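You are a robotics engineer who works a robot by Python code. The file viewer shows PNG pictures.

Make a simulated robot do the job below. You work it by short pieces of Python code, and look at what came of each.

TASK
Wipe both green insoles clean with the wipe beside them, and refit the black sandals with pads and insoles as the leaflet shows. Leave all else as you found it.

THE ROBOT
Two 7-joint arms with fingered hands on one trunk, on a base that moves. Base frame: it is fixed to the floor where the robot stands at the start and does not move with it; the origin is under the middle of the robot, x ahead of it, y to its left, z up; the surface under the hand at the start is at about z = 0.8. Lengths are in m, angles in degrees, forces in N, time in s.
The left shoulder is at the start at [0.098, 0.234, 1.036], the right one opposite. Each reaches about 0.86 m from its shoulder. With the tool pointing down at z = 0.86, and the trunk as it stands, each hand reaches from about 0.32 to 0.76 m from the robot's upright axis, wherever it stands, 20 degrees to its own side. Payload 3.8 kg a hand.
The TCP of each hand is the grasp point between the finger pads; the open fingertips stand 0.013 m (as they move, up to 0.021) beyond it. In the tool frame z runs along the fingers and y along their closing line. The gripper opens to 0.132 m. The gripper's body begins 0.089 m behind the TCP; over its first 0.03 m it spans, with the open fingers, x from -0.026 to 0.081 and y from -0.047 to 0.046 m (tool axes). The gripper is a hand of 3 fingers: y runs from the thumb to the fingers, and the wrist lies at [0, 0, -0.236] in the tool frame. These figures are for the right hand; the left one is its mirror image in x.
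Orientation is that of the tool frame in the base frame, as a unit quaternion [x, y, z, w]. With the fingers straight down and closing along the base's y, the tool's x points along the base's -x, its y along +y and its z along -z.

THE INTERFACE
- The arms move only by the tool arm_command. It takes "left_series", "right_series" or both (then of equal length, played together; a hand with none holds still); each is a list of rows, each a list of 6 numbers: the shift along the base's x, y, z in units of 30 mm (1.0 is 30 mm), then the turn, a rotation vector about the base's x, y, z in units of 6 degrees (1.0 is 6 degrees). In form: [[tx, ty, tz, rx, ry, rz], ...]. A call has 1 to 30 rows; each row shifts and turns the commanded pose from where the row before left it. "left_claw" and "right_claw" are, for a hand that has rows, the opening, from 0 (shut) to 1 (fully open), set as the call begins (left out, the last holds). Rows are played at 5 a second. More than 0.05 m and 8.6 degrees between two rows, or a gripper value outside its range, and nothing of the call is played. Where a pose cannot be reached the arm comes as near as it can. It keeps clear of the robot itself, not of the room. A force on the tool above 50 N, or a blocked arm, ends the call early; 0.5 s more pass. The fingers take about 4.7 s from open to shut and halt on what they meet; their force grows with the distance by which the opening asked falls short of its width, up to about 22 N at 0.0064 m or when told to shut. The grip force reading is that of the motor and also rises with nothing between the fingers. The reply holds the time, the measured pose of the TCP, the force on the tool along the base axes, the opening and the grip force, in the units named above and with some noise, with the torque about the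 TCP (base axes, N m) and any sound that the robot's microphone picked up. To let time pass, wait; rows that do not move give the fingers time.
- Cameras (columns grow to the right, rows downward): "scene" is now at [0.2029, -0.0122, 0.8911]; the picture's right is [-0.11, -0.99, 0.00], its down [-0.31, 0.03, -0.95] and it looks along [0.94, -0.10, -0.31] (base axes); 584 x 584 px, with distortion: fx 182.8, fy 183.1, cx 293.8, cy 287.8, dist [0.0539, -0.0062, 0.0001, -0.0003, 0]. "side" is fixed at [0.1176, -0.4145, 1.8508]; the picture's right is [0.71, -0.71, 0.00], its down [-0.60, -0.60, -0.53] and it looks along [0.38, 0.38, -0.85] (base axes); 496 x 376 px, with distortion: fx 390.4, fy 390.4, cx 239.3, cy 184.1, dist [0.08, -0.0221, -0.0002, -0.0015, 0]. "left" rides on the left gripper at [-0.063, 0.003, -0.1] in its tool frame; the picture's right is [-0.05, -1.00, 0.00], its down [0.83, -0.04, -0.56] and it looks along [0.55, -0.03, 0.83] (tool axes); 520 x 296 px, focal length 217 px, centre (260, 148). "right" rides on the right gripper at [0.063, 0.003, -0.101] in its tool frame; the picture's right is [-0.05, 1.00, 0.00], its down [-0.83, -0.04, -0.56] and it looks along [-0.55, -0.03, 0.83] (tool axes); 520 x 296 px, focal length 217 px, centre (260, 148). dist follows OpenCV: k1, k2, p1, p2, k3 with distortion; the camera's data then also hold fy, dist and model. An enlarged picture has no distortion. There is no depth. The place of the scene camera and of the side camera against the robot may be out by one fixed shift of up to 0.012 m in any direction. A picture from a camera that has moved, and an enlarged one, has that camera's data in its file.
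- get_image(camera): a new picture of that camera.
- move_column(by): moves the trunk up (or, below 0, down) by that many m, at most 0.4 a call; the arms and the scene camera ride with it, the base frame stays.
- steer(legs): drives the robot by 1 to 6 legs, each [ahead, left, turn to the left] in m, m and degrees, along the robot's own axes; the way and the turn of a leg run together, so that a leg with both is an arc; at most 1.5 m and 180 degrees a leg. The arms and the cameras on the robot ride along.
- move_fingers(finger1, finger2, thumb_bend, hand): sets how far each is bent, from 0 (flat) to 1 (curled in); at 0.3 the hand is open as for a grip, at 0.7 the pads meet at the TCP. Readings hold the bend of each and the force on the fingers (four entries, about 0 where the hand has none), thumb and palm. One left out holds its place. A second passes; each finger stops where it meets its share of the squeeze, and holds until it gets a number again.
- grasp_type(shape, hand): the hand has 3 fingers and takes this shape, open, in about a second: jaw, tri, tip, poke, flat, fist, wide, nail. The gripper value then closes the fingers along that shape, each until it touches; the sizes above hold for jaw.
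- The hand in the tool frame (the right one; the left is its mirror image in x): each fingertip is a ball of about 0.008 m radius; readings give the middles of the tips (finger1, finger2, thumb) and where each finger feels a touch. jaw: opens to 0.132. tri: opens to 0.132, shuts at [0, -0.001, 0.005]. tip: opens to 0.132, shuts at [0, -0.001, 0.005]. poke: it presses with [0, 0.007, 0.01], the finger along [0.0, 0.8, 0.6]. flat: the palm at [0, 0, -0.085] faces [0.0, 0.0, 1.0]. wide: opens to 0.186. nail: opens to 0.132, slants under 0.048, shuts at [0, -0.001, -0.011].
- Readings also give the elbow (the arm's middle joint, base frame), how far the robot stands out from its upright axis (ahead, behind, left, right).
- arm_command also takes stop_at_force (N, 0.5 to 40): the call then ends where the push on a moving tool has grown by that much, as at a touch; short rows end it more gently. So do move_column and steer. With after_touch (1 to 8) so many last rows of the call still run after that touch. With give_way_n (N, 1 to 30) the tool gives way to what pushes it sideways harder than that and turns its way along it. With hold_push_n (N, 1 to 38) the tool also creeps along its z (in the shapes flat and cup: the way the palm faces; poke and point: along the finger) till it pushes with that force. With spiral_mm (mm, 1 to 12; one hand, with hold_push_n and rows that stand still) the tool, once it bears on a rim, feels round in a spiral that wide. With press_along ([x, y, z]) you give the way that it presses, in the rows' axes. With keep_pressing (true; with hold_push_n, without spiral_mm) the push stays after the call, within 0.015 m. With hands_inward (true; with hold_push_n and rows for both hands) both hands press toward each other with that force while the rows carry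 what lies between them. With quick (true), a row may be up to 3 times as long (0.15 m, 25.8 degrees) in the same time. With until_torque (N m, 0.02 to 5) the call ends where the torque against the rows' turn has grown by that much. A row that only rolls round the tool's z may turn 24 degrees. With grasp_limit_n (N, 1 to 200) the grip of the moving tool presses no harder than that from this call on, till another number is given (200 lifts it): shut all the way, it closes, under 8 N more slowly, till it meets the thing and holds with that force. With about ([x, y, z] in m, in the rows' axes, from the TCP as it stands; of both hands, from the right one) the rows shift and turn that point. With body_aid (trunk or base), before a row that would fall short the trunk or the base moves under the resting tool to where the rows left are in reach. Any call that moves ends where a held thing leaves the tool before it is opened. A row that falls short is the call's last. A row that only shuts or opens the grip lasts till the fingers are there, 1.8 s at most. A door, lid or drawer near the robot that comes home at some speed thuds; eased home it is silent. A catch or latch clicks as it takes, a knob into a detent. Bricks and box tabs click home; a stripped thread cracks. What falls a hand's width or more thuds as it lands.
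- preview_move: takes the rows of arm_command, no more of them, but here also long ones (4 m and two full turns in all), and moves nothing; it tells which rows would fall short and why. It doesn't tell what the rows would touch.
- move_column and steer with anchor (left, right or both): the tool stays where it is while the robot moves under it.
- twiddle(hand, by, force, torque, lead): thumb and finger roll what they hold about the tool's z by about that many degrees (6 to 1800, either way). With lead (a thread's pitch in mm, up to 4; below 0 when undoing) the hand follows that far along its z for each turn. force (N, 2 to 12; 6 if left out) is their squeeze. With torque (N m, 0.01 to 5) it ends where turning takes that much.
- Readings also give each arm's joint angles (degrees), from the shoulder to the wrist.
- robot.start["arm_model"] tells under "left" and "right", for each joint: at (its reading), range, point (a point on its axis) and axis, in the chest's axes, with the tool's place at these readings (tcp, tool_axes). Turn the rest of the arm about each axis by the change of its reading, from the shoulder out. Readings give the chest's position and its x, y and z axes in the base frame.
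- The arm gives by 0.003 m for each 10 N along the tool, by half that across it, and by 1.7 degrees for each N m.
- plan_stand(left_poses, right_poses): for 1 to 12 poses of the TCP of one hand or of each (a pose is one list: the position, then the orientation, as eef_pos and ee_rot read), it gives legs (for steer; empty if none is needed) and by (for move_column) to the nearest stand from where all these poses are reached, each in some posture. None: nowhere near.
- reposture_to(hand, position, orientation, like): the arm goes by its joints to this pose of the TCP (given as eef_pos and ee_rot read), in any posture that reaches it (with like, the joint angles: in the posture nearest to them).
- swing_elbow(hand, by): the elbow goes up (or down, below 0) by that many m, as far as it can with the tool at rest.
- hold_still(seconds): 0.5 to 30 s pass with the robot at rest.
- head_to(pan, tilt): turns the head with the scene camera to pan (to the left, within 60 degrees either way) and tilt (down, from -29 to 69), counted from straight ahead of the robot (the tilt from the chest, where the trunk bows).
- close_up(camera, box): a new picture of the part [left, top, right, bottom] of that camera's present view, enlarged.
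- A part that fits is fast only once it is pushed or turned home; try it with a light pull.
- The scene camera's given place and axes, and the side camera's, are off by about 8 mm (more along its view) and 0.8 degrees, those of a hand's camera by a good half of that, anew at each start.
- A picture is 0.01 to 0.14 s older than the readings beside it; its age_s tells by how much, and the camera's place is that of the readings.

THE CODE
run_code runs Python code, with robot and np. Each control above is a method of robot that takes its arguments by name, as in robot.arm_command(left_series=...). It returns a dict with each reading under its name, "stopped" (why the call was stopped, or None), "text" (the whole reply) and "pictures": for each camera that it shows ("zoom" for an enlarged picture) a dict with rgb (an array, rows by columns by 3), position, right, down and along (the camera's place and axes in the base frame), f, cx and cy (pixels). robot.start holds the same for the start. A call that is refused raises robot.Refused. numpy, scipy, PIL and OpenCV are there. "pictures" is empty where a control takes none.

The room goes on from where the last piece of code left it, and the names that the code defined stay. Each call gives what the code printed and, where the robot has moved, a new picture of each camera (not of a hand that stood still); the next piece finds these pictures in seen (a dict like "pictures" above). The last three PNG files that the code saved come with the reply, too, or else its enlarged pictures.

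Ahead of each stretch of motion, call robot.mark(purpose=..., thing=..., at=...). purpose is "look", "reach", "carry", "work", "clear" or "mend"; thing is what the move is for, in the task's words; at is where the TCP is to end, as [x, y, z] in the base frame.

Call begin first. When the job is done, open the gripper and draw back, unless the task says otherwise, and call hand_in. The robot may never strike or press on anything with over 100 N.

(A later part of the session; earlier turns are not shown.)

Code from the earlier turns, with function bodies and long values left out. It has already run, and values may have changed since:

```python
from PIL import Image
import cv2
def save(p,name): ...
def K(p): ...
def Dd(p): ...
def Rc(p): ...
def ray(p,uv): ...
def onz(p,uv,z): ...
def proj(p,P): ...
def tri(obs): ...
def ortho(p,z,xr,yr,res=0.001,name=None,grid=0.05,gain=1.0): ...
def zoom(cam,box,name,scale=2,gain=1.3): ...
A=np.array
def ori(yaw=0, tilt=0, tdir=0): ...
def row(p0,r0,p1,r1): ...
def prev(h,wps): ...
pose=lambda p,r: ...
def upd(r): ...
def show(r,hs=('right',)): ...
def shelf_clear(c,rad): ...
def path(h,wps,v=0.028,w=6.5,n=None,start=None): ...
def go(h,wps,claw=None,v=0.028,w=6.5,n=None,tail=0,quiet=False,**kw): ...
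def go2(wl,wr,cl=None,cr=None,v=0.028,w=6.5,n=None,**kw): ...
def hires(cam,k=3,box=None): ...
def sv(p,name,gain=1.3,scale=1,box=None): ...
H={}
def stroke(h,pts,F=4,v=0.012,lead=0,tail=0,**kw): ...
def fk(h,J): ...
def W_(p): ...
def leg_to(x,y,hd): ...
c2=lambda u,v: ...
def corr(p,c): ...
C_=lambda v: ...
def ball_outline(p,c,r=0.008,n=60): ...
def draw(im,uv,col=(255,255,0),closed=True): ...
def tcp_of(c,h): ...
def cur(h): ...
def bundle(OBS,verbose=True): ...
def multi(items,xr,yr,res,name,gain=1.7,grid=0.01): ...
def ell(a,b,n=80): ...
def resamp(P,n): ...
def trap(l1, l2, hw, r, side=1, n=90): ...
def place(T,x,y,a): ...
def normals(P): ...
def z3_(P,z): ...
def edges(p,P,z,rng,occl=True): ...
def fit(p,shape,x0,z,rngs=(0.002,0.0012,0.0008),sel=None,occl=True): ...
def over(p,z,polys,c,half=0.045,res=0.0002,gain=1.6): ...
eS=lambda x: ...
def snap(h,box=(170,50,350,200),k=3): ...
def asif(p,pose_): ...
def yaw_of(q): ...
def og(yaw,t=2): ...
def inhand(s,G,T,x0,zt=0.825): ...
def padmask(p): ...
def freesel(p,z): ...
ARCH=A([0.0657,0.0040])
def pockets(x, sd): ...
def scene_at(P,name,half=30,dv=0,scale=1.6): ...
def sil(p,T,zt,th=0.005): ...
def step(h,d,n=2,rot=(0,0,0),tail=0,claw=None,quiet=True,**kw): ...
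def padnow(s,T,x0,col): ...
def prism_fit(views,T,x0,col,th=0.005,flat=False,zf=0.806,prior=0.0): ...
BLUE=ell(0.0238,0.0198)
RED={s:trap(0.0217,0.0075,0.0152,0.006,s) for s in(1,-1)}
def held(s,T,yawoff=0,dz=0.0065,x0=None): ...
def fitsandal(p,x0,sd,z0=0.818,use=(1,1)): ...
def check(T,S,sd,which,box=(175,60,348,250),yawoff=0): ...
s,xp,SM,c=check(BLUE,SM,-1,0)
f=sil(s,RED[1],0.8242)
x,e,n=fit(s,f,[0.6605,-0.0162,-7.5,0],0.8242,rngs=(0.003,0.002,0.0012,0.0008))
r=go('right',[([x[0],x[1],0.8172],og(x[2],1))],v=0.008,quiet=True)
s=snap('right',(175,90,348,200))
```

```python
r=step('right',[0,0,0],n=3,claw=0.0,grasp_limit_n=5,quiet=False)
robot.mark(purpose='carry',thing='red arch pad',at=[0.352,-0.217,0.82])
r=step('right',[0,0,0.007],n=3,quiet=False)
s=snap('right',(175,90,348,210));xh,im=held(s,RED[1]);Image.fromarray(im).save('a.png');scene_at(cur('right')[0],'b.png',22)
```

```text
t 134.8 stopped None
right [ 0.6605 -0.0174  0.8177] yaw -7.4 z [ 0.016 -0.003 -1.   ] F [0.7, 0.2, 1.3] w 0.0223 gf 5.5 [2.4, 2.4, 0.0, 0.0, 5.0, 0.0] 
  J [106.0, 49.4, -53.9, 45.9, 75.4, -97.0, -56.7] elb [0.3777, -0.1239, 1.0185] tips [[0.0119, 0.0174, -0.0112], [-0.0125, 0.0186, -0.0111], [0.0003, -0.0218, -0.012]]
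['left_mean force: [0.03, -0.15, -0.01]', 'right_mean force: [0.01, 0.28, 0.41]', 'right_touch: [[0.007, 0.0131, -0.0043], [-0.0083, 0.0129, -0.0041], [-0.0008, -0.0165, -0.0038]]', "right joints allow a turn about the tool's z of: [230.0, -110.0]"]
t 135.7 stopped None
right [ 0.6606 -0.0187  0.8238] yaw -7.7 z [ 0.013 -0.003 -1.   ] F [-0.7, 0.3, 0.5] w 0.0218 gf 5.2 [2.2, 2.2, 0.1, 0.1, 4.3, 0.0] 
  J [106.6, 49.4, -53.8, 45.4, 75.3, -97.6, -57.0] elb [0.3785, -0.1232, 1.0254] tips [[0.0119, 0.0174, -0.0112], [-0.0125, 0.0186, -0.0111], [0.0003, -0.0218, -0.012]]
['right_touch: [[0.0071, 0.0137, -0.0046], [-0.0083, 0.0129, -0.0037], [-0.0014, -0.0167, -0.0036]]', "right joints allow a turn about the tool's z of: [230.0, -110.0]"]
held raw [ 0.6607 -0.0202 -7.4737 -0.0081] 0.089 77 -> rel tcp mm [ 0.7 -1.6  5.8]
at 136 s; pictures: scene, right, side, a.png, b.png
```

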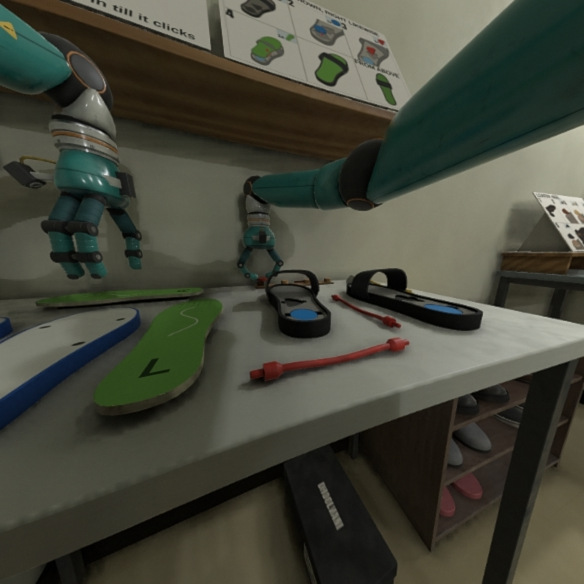

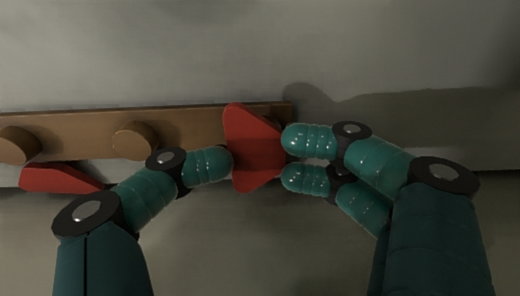

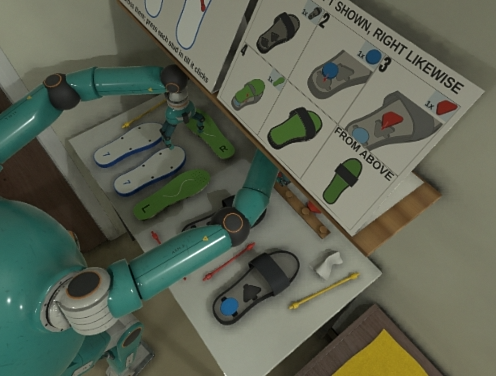

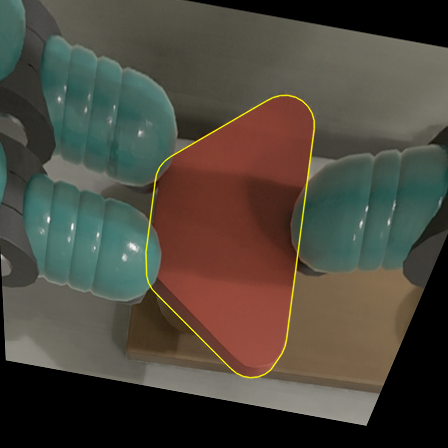

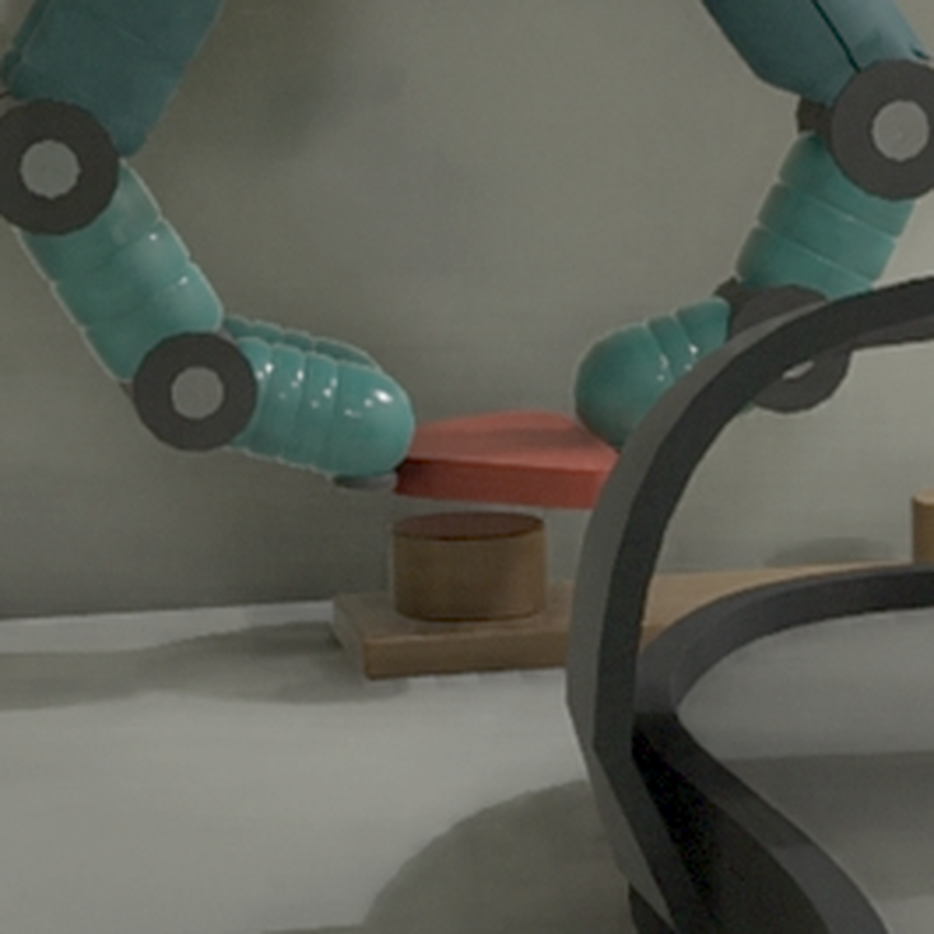

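```python
r=go('right',[([0.635,-0.03,0.86],og(-7.5,3)),([0.56,-0.09,0.889],og(-7.4,7)),([0.44,-0.165,0.892],og(-7.3,4)),([0.362,-0.208,0.886],og(-7.2,1)),([0.350,-0.2158,0.855],og(-7.2,0.7)),([0.3515,-0.216,0.8235],og(-7.2,0.7))],v=0.024)
s,xp,SL,c=check(RED[1],[0.287,-0.2057,-6.9],1,1,box=(175,20,348,215));scene_at(cur('right')[0],'b.png',40)
```

```text
t 140.4 stopped None
right [ 0.3512 -0.2138  0.8231] yaw -6.7 z [ 0.019 -0.    -1.   ] F [0.4, -0.6, -0.4] w 0.022 gf 4.2 [2.2, 2.2, 0.0, 0.0, 4.4, 0.0] 
  J [71.4, 127.6, -56.1, 126.1, 109.2, -63.9, -52.4] elb [0.0968, -0.3315, 1.1755] tips [[0.0119, 0.0174, -0.0112], [-0.0125, 0.0186, -0.0111], [0.0003, -0.0218, -0.012]]
['right_touch: [[0.0082, 0.0135, -0.0047], [-0.008, 0.0131, -0.0036], [-0.0009, -0.0168, -0.0035]]', "right joints allow a turn about the tool's z of: [240.0, -120.0]"]
tcp [ 0.3512 -0.2138  0.8231] -6.7
held raw [ 0.35   -0.2145 -6.7579  0.0427] 0.081 70 -> rel tcp mm [-3.9 -0.2 10.1]
sandal [ 0.2872 -0.2042 -7.5247 -0.0009] 0.024 0 23
pocket - pad (mm) [ 4.5 -2.8] yaw -0.8 gap 11.1
at 140 s; pictures: scene, right, side, a.png, b.png
```

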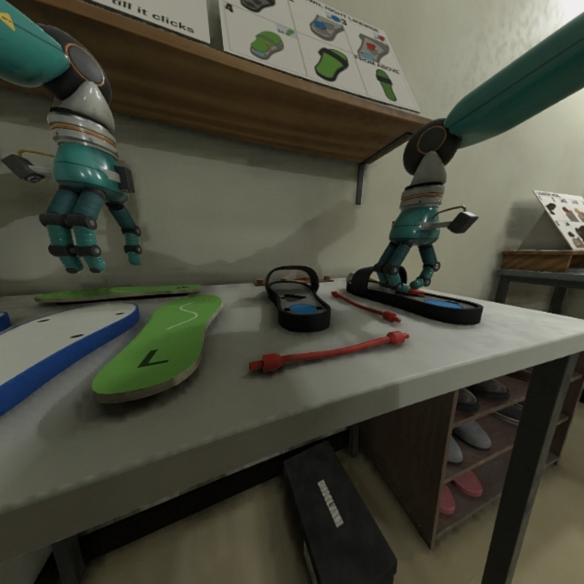

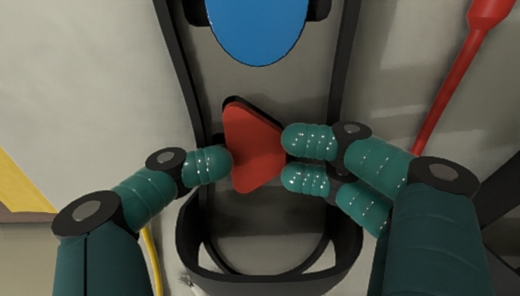

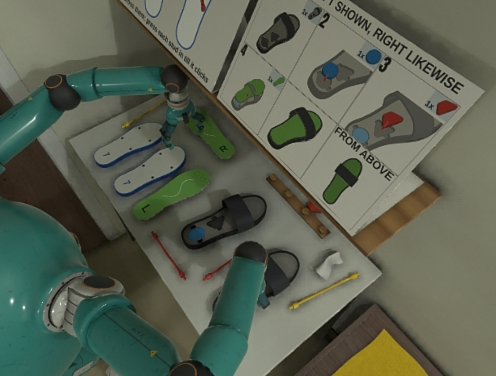

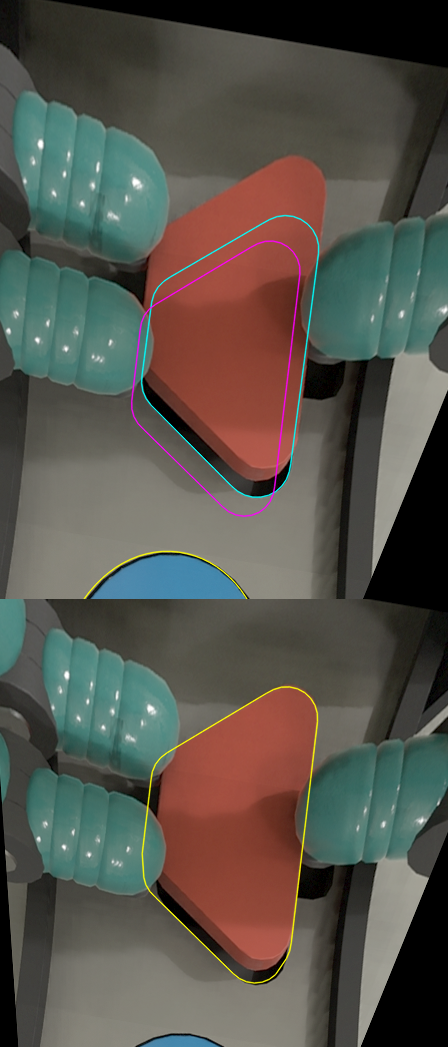

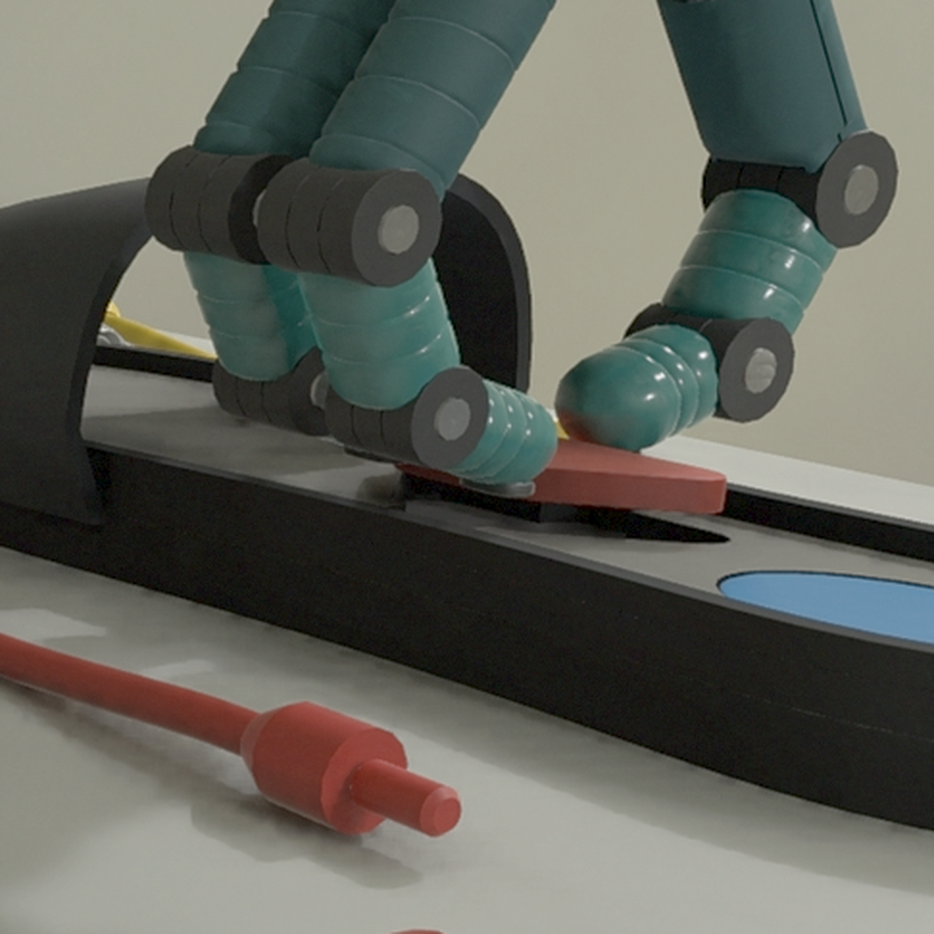

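```python
def redimg(s):
    a=s['rgb'].astype(float);g=np.clip((a[...,0]-a[...,1]-4)/30,0,1)**2*255;g[(a[...,1]>1.3*a[...,0]+3)]=0
    o=dict(s);im=np.repeat(g[...,None],3,2);t=cv2.morphologyEx((a[...,1]>1.3*a[...,0]+3).astype(np.uint8),cv2.MORPH_OPEN,np.ones((3,3)))>0;im[t]=[0,20,20];o['rgb']=im.astype(np.uint8);return o
def padmask(p):
    a=p['rgb'].astype(float);m=(a[...,0]>1.5*a[...,1]+4)|((a[...,1]>1.35*a[...,0]+4)&(a[...,2]<1.15*a[...,1]))
    return cv2.dilate(cv2.morphologyEx(m.astype(np.uint8),cv2.MORPH_OPEN,np.ones((3,3))),np.ones((11,11)))>0
def checkr(sd,S,s=None,yawoff=0,box=(175,0,348,196)):
    s=s or snap('right',box);p,q=s['tcp'];print('tcp',p,round(yaw_of(q),1));T=RED[sd]
    x,im=held(redimg(s),T,yawoff,dz=0.006)
    S=fitsandal(s,S,sd);c=place(A([ARCH*[1,-sd]]),*S[:3])[0]
    print('pocket - pad (mm)',((c-x[:2])*1000).round(1),'yaw',round(S[2]-x[3],1),'gap',round((x[2]-0.005-0.818-S[3])*1000,1))
    o=over(s,0.818+S[3],list(pockets(S,sd))+[place(T,x[0],x[1],x[3])],c+[-0.01,0],(0.06,0.045))
    Image.fromarray(np.vstack([o,im])).save('a.png');return s,x,S,c
s,xp,SL,c=checkr(1,[0.287,-0.2050,-6.9],s)
```

```text
tcp [ 0.3512 -0.2138  0.8231] -6.7
held raw [ 0.3519 -0.2154 -6.7971  0.0086] 0.052 72 -> rel tcp mm [ 0.1 -1.5  6.8]
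sandal [ 0.2871 -0.2047 -6.9777 -0.0007] 0.063 31 26
pocket - pad (mm) [ 0.5 -1.4] yaw -0.2 gap 7.6
at 140 s; pictures: a.png
```

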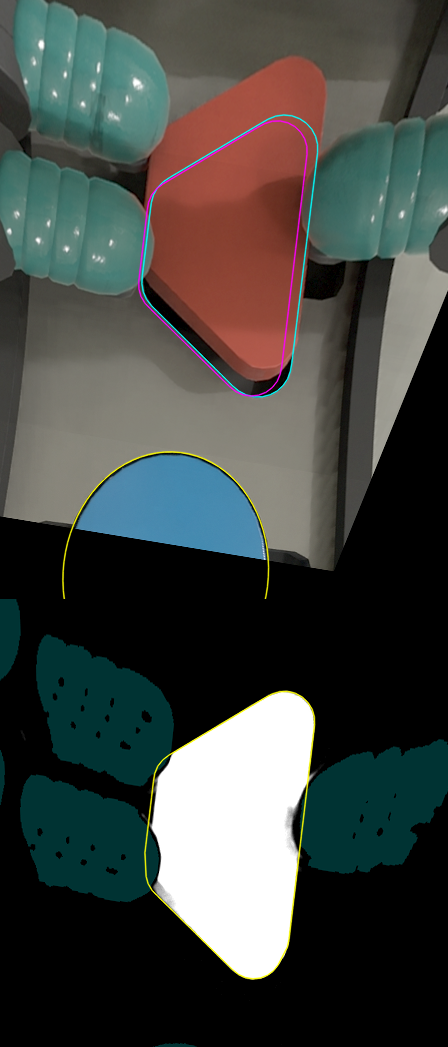

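```python
def held(s,T,yawoff=0,dz=0.0065,x0=None,bias=0):
    p,q=s['tcp'];zt=p[2]+dz;f=sil(s,T,zt)
    x,e,n=fit(s,f,[p[0],p[1],yaw_of(q)+yawoff,0] if x0 is None else x0,zt,rngs=(0.003,0.002,0.0012,0.0008))
    if s['rgb'][...,0].max()==255 and dz==0.006: bias=0.008
    c=s['position'];P=c+(A([x[0],x[1],zt])-c)/(1+x[3]-bias)
    print('held raw',x,round(e,3),n,'-> rel tcp mm',((P-p)*1000).round(1));return np.r_[P,x[2]],over(s,zt,[f(x)],x)
r=step('right',[-0.0001,-0.0011,-0.004],n=2,stop_at_force=2.5)
s,xp,SL,c=checkr(1,SL);scene_at(cur('right')[0],'b.png',30)
```

```text
t 141.1 None [ 0.3522 -0.2162  0.8196] F [0.1, 0.3, -1.0] w 0.022 [2.2, 2.1, 0.0, 0.0, 4.3, 0.0]
tcp [ 0.3522 -0.2162  0.8196] -6.7
held raw [ 0.3529 -0.2178 -6.8349  0.0103] 0.042 71 -> rel tcp mm [ 0.5 -1.6  6.2]
sandal [ 0.2884 -0.2061 -7.0199 -0.0005] 0.052 31 16
pocket - pad (mm) [ 0.4 -0.3] yaw -0.2 gap 3.3
at 141 s; pictures: scene, right, side, a.png, b.png
```

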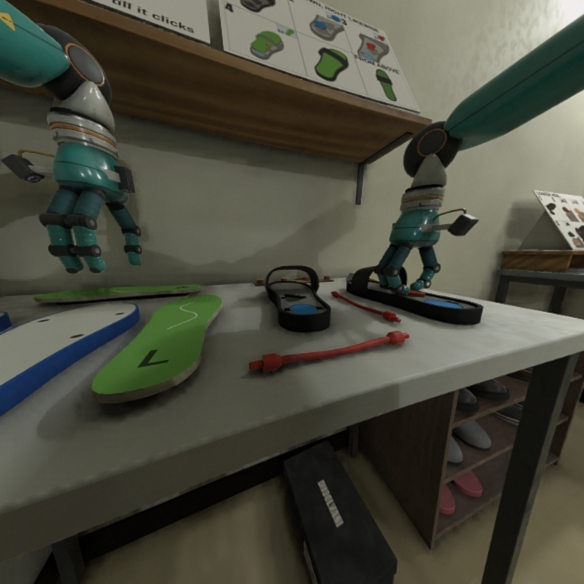

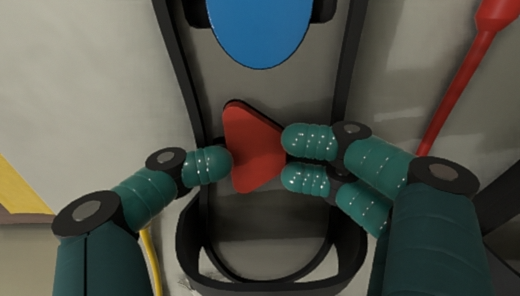

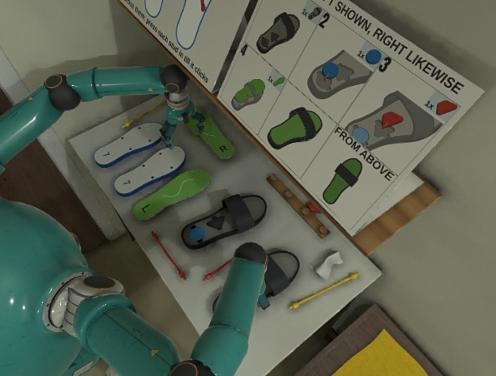

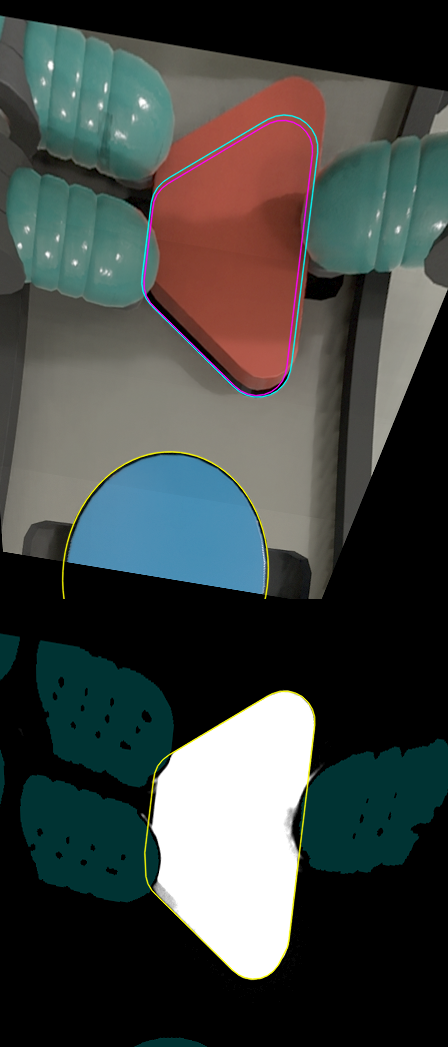

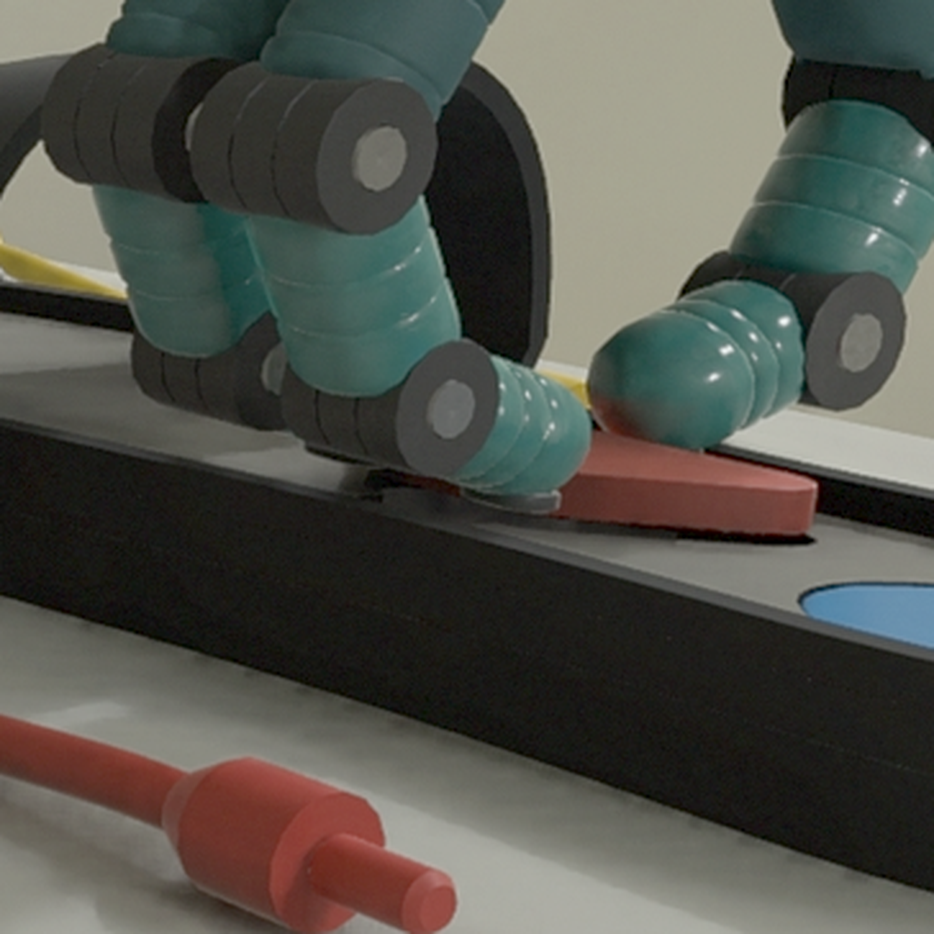

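```python
robot.mark(purpose='clear',thing='red arch pad',at=[0.352,-0.216,0.832])
r=step('right',[0,0,0],n=3,claw=0.225)
r=step('right',[0,0,0.011],n=2)
s=snap('right',(175,50,348,220));sv(s,'a.png',1.6,1.5);scene_at([0.352,-0.217,0.82],'b.png',40)
```

```text
t 142.5 None [ 0.3522 -0.2161  0.8196] F [0.3, 0.1, 0.5] w 0.0283 [0.0, 0.1, 0.1, 0.1, 0.3, 0.0]
t 143.3 None [ 0.3522 -0.2171  0.831 ] F [0.5, 0.5, -0.3] w 0.0299 [0.1, 0.0, 0.0, 0.0, 0.0, 0.0]
at 143 s; pictures: scene, right, side, a.png, b.png
```

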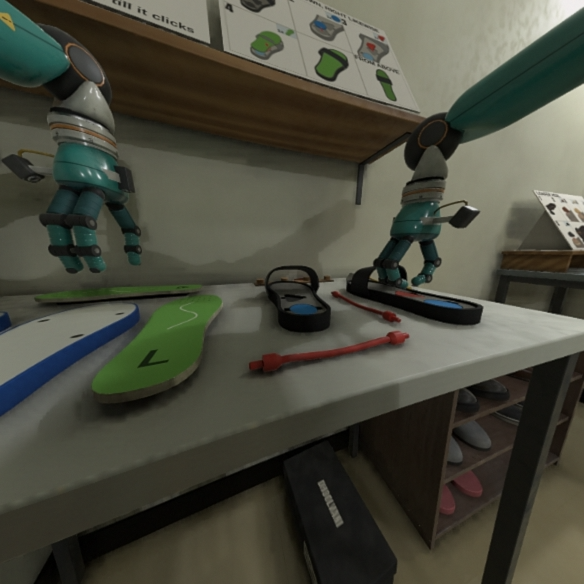

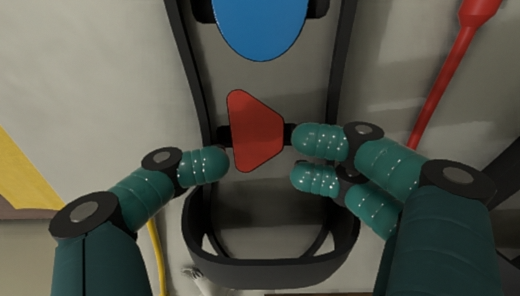

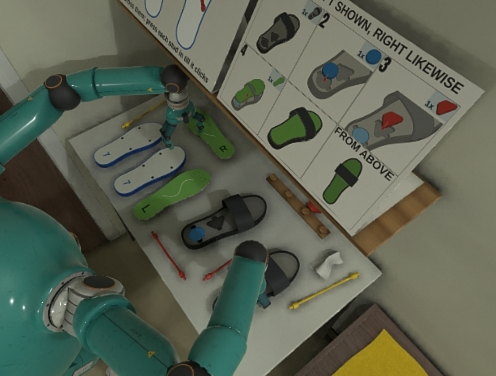

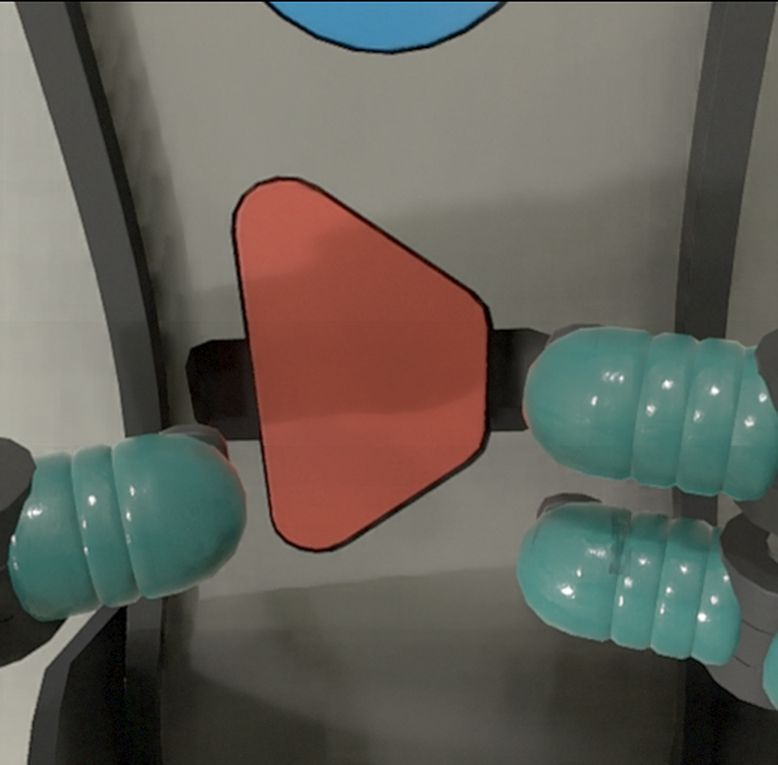

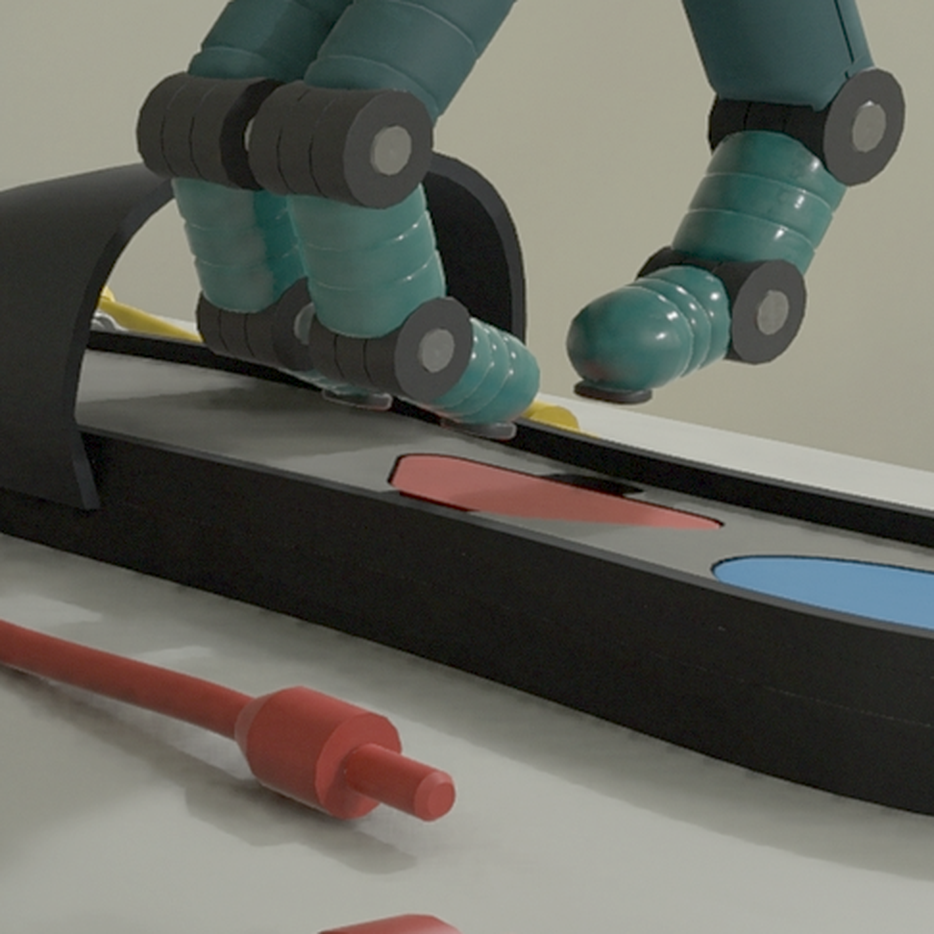

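```python
robot.mark(purpose='mend',thing='red arch pad',at=[0.63,-0.155,0.83])
r=go('right',[([0.352,-0.213,0.868],og(-8,1)),([0.385,-0.195,0.892],ori(-25,3,0)),([0.46,-0.165,0.892],ori(-60,7,0))],quiet=True);print(r['right_elbow'])
r=go('right',[([0.58,-0.15,0.885],ori(-106,10,-16))])
r=upd(robot.grasp_type(shape='flat',hand='right'));show(r);print(r['right_bend'])
scene_at(cur('right')[0]+[0,0,0.03],'a.png',48)
```

```text
[0.1867, -0.3377, 1.0908]
t 148.5 stopped None
right [ 0.5807 -0.1478  0.8859] yaw -105.8 z [ 0.164 -0.041 -0.986] F [-0.5, -0.8, -0.5] w 0.0299 gf 0.0 [0.0, 0.0, 0.0, 0.0, 0.0, 0.0] 
  J [89.9, 79.7, -38.1, 85.6, 80.6, -100.7, 49.0] elb [0.2908, -0.2764, 1.0316] tips [[0.0119, 0.0229, -0.0102], [-0.0116, 0.0227, -0.0097], [0.0007, -0.0248, -0.012]]
["right joints allow a turn about the tool's z of: [120.0, -220.0]"]
t 149.4 stopped None
right [ 0.579  -0.1481  0.8847] yaw -105.7 z [ 0.164 -0.043 -0.986] F [-0.2, -0.2, 0.2] w 0.0 gf 0.0 [0.1, 0.1, 0.0, 0.0, 0.1, 0.1] 
  J [89.8, 79.8, -38.1, 85.7, 80.6, -100.6, 49.0] elb [0.2912, -0.2778, 1.0296] tips [[0.0118, 0.024, 0.0164], [-0.0114, 0.022, 0.0162], [0.0004, 0.0231, 0.001]]
[0.56, 0.57, 0.24]
at 149 s; pictures: scene, right, side, a.png
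```

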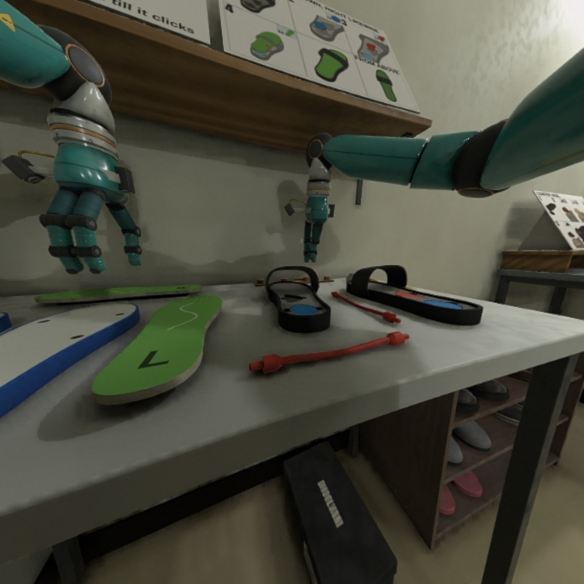

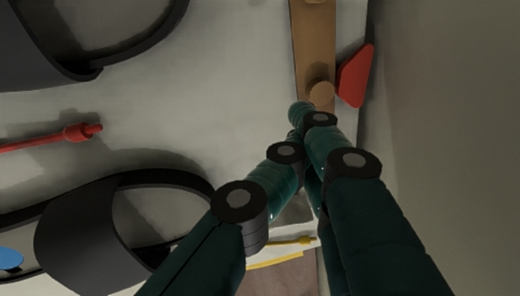

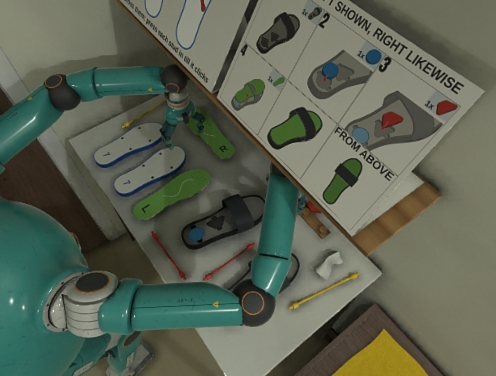

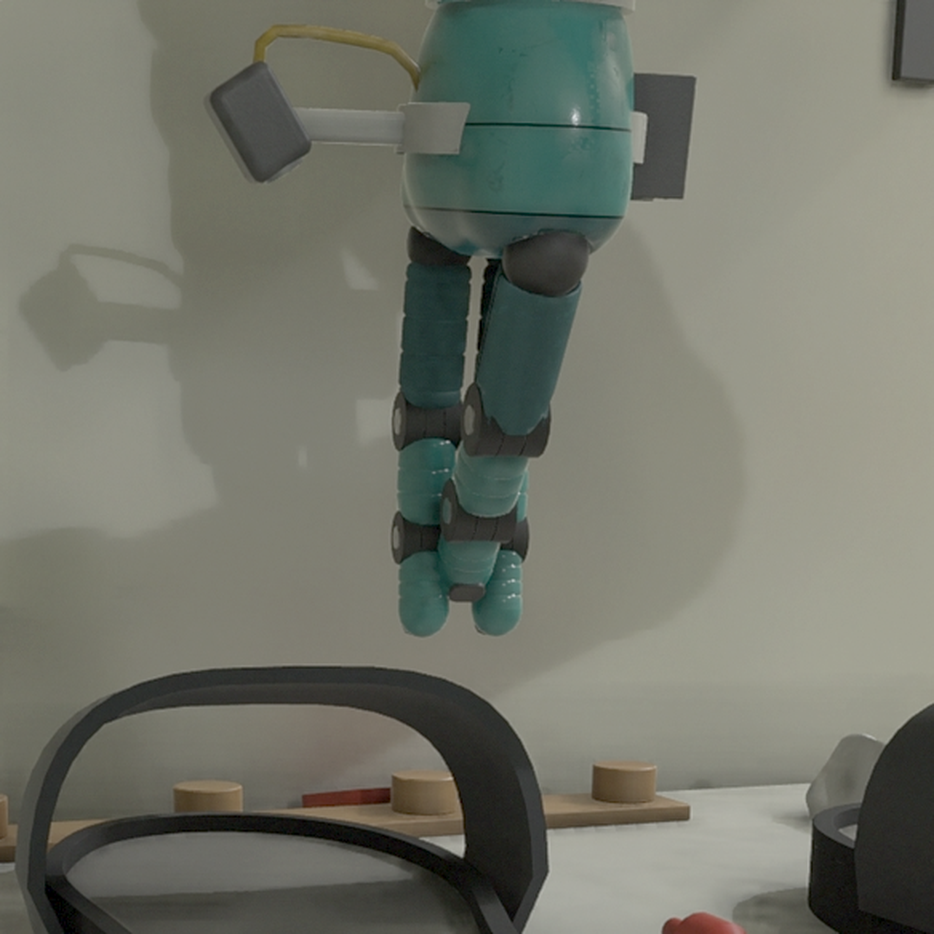

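```python
s=snap('right',(270,0,400,130),4);H['d0']=s;sv(s,'a.png',1.7,1.8)
xr,Pr=prism_fit([s,H['q1']],RED[1],[0.671,-0.168,0.809,72,1,12],'r',prior=0.3)
multi([(s,0.809),(s,0.8175)],(0.58,0.71),(-0.22,-0.10),0.0002,'b.png',gain=1.6)
print(onz(C_('ms'),A([[730,768],[521,551]])/2,0.818), onz(C_('n0'),[[129,225]],0.819))
```

```text
prism [ 0.671  -0.1687  0.8101 74.0309  0.8155  9.0989] 0.85
[[ 0.6295 -0.2381  0.818 ]
 [ 0.6392 -0.1646  0.818 ]] [[ 0.6414 -0.1639  0.819 ]]
at 149 s; pictures: a.png, b.png
```

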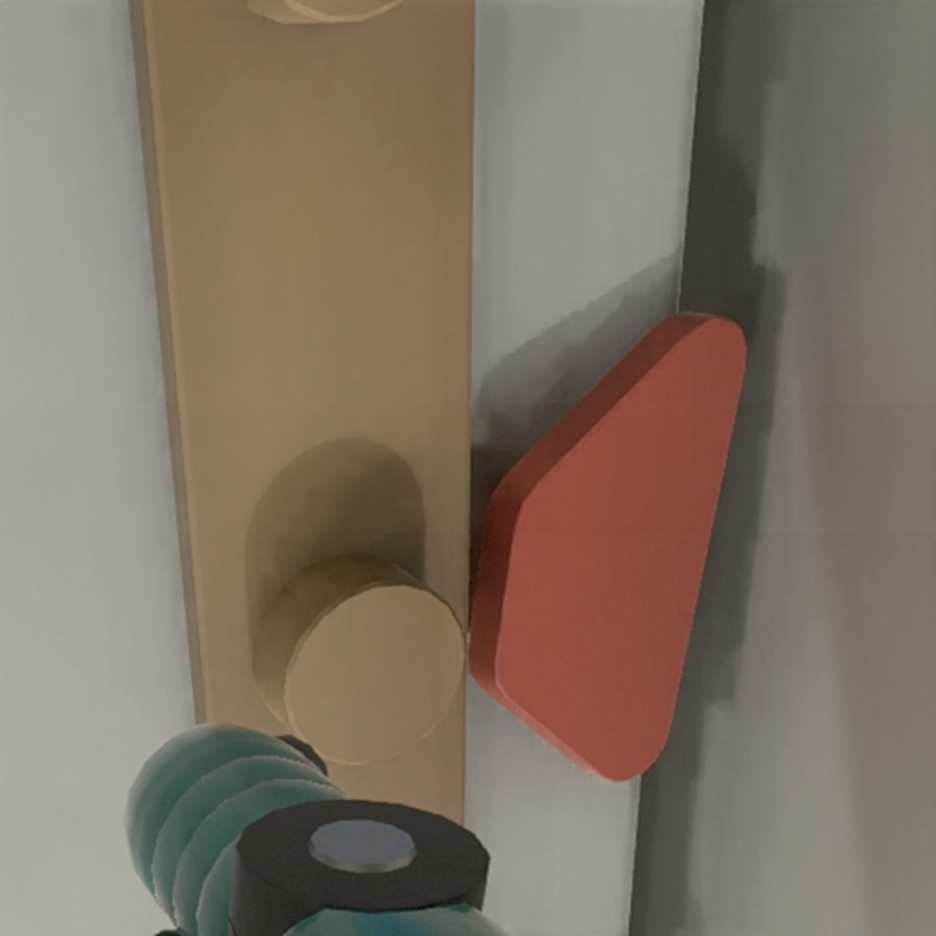

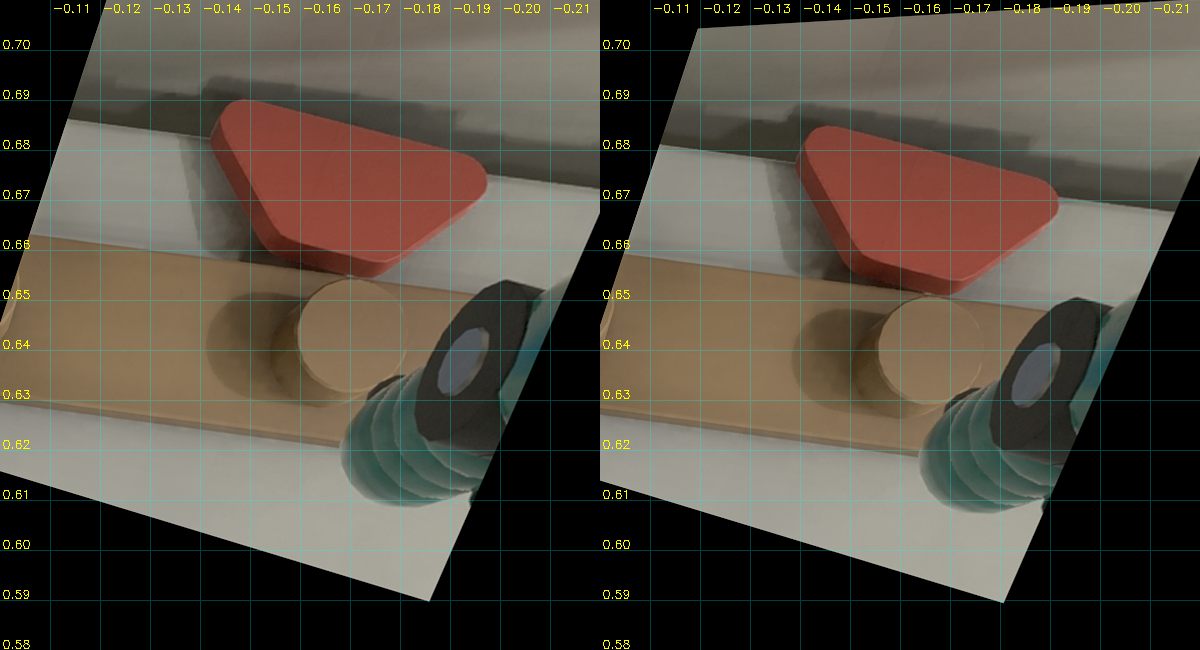

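```python
PEG=A([0.6402,-0.165]);UU=A([np.cos(np.radians(-7.6)),np.sin(np.radians(-7.6))]);VV=A([-UU[1],UU[0]])
TIP=A([0,0.023,0.0163])
def dpose(u,v,z,yaw,t=24):
    q=ori(yaw,t,yaw+90);return np.r_[PEG+u*UU+v*VV,z]-q.apply(TIP),q
def tipnow():
    p,q=cur('right');t=p+q.apply(TIP);return A([(t[:2]-PEG)@UU,(t[:2]-PEG)@VV,t[2]])
r=go('right',[dpose(0.026,0.001,0.85,-102),dpose(0.0325,0.0005,0.826,-102)],v=0.018);print(tipnow())
r=step('right',[0,0,-0.013],n=4,stop_at_force=1.3,quiet=False);print(tipnow())
s=snap('right',(230,40,403,200));sv(s,'a.png',1.7,1.6);scene_at([0.67,-0.168,0.82],'b.png',20)
```

```text
t 151.5 stopped None
right [ 0.6468 -0.1639  0.8327] yaw -102.2 z [ 0.401 -0.091 -0.912] F [0.2, 0.3, 0.2] w 0.0 gf 0.0 [0.0, 0.0, 0.0, 0.1, 0.0, 0.1] 
  J [83.9, 78.3, -41.3, 84.4, 68.2, -81.2, 45.3] elb [0.2903, -0.2755, 1.012] tips [[0.0121, 0.0217, 0.0156], [-0.0119, 0.0205, 0.0156], [0.0002, 0.0161, -0.0002]]
["right joints allow a turn about the tool's z of: [130.0, -220.0]"]
[ 0.034  -0.0003  0.8273]
t 153.0 stopped stopped in row 4 (right hand): the force on the tool changed by as much as was asked; the commanded pose now lies on the row's line, as far along as the tool got
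right [ 0.6463 -0.1626  0.822 ] yaw -102.2 z [ 0.402 -0.089 -0.911] F [-0.5, -0.8, 0.5] w 0.0 gf 0.2 [0.0, 0.0, 0.0, 0.0, 0.1, 0.1] 
  J [82.8, 78.0, -41.4, 84.6, 67.6, -80.1, 45.7] elb [0.2869, -0.2803, 1.0033] tips [[0.0117, 0.0199, 0.0164], [-0.0119, 0.0205, 0.0156], [0.0002, 0.0161, -0.0002]]
["right joints allow a turn about the tool's z of: [130.0, -220.0]", "stopped in row 4 (right hand): the force on the tool changed by as much as was asked; the commanded pose now lies on the row's line, as far along as the tool got"]
[0.0333 0.0009 0.8166]
at 153 s; pictures: scene, right, side, a.png, b.png
```

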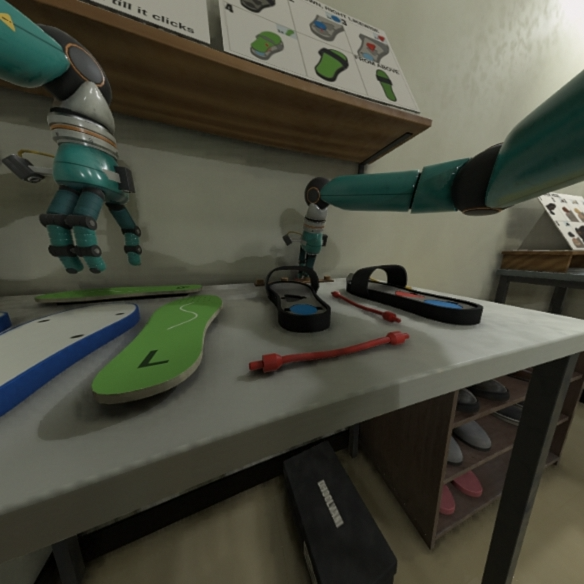

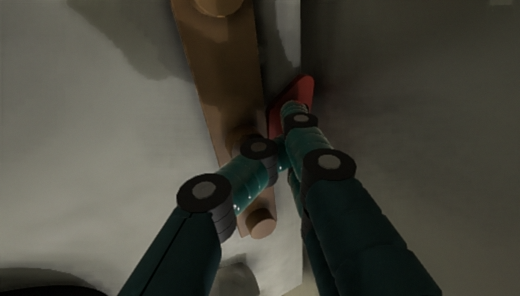

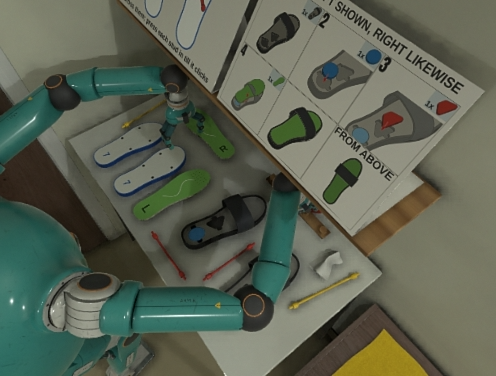

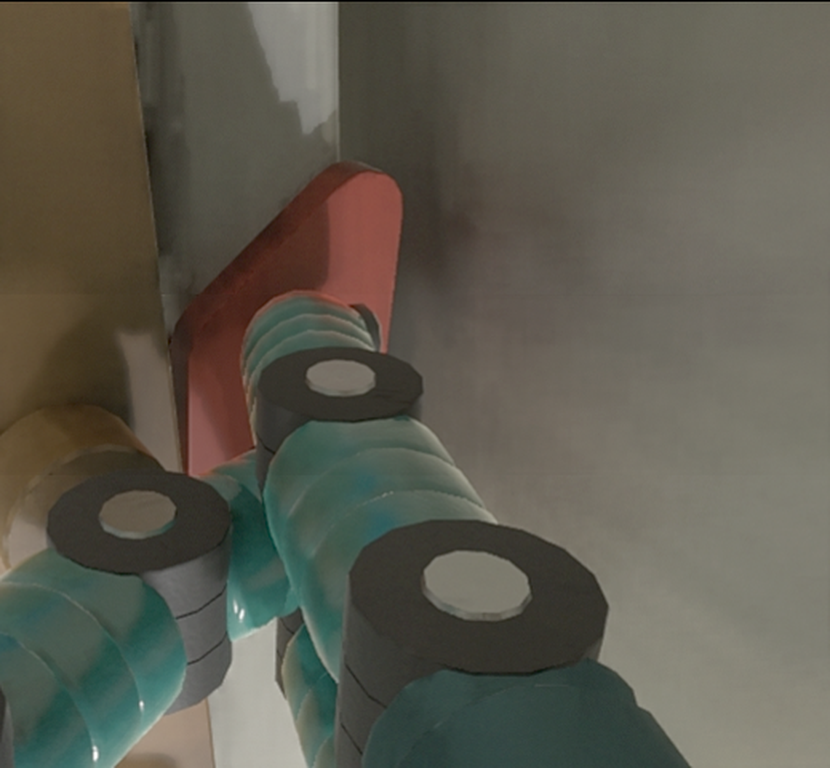

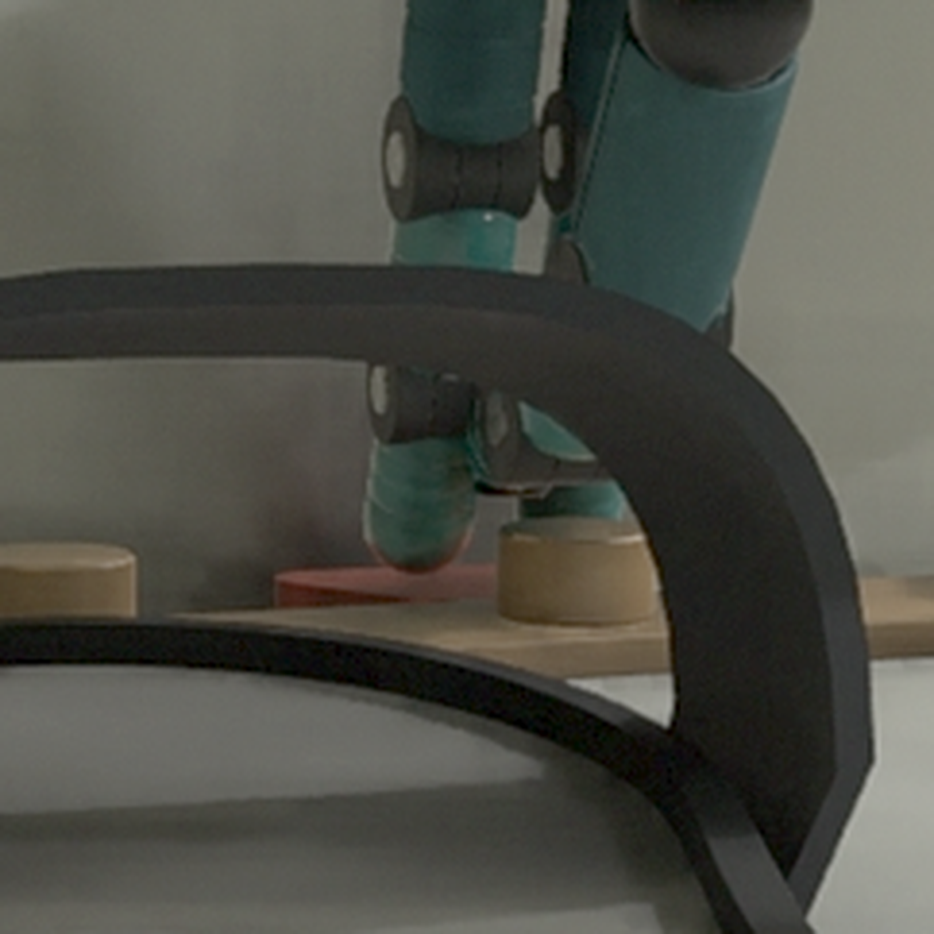

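```python
def padflat(s,x0):
    x,P=prism_fit([s],RED[1],[x0[0],x0[1],0.8055,x0[2],0,0],'r',flat=True,zf=0.8055);print('u,v',(x[:2]-PEG)@UU,(x[:2]-PEG)@VV)
    im=s['rgb'].copy();draw(im,proj(s,P[:90]));sv(im,'a.png',1.7,1.6);return x
x=padflat(s,[0.672,-0.168,75])
def drag(du,dv,n,dyaw=0,F=2.5,lead=0):
    d=np.r_[du*UU+dv*VV,0];p,q=cur('right')
    rows=[[0]*6]*lead+[[float(a) for a in np.r_[d/0.03/n,0,0,dyaw/6/n]]]*n
    r=upd(robot.arm_command(right_series=rows,hold_push_n=F,press_along=[0,0,-1],about=[float(a) for a in q.apply(TIP)]));show(r);print('tip',tipnow());return r
r=drag(0.0005,0.025,5,3,lead=5)
s=snap('right',(230,40,403,200));x=padflat(s,[x[0]+0.003,x[1]+0.024,x[3]+3]);scene_at([0.67,-0.15,0.82],'b.png',20)
```

```text
prism [ 0.6743 -0.1678  0.8055 76.3866  0.      0.    ] 3.19
u,v 0.03413407604606471 0.0017065177947972717
t 155.5 stopped None
right [ 0.6509 -0.142   0.8176] yaw -99.2 z [ 0.408 -0.071 -0.91 ] F [-0.2, -0.5, 1.5] w 0.0 gf 0.0 [0.0, 0.0, 0.1, 0.1, 0.1, 0.0] 
  J [83.6, 75.8, -41.8, 84.9, 66.5, -80.0, 44.8] elb [0.2945, -0.27, 0.9987] tips [[0.0117, 0.0199, 0.0164], [-0.0119, 0.0205, 0.0156], [0.0005, 0.0168, -0.0011]]
["right joints allow a turn about the tool's z of: [210.0, -220.0]"]
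tip [0.0353 0.0234 0.8123]
prism [ 0.6708 -0.1672  0.8055 21.5069  0.      0.    ] 0.67
u,v 0.03066608876827751 0.001859096346258751
at 156 s; pictures: scene, right, side, a.png, b.png
```

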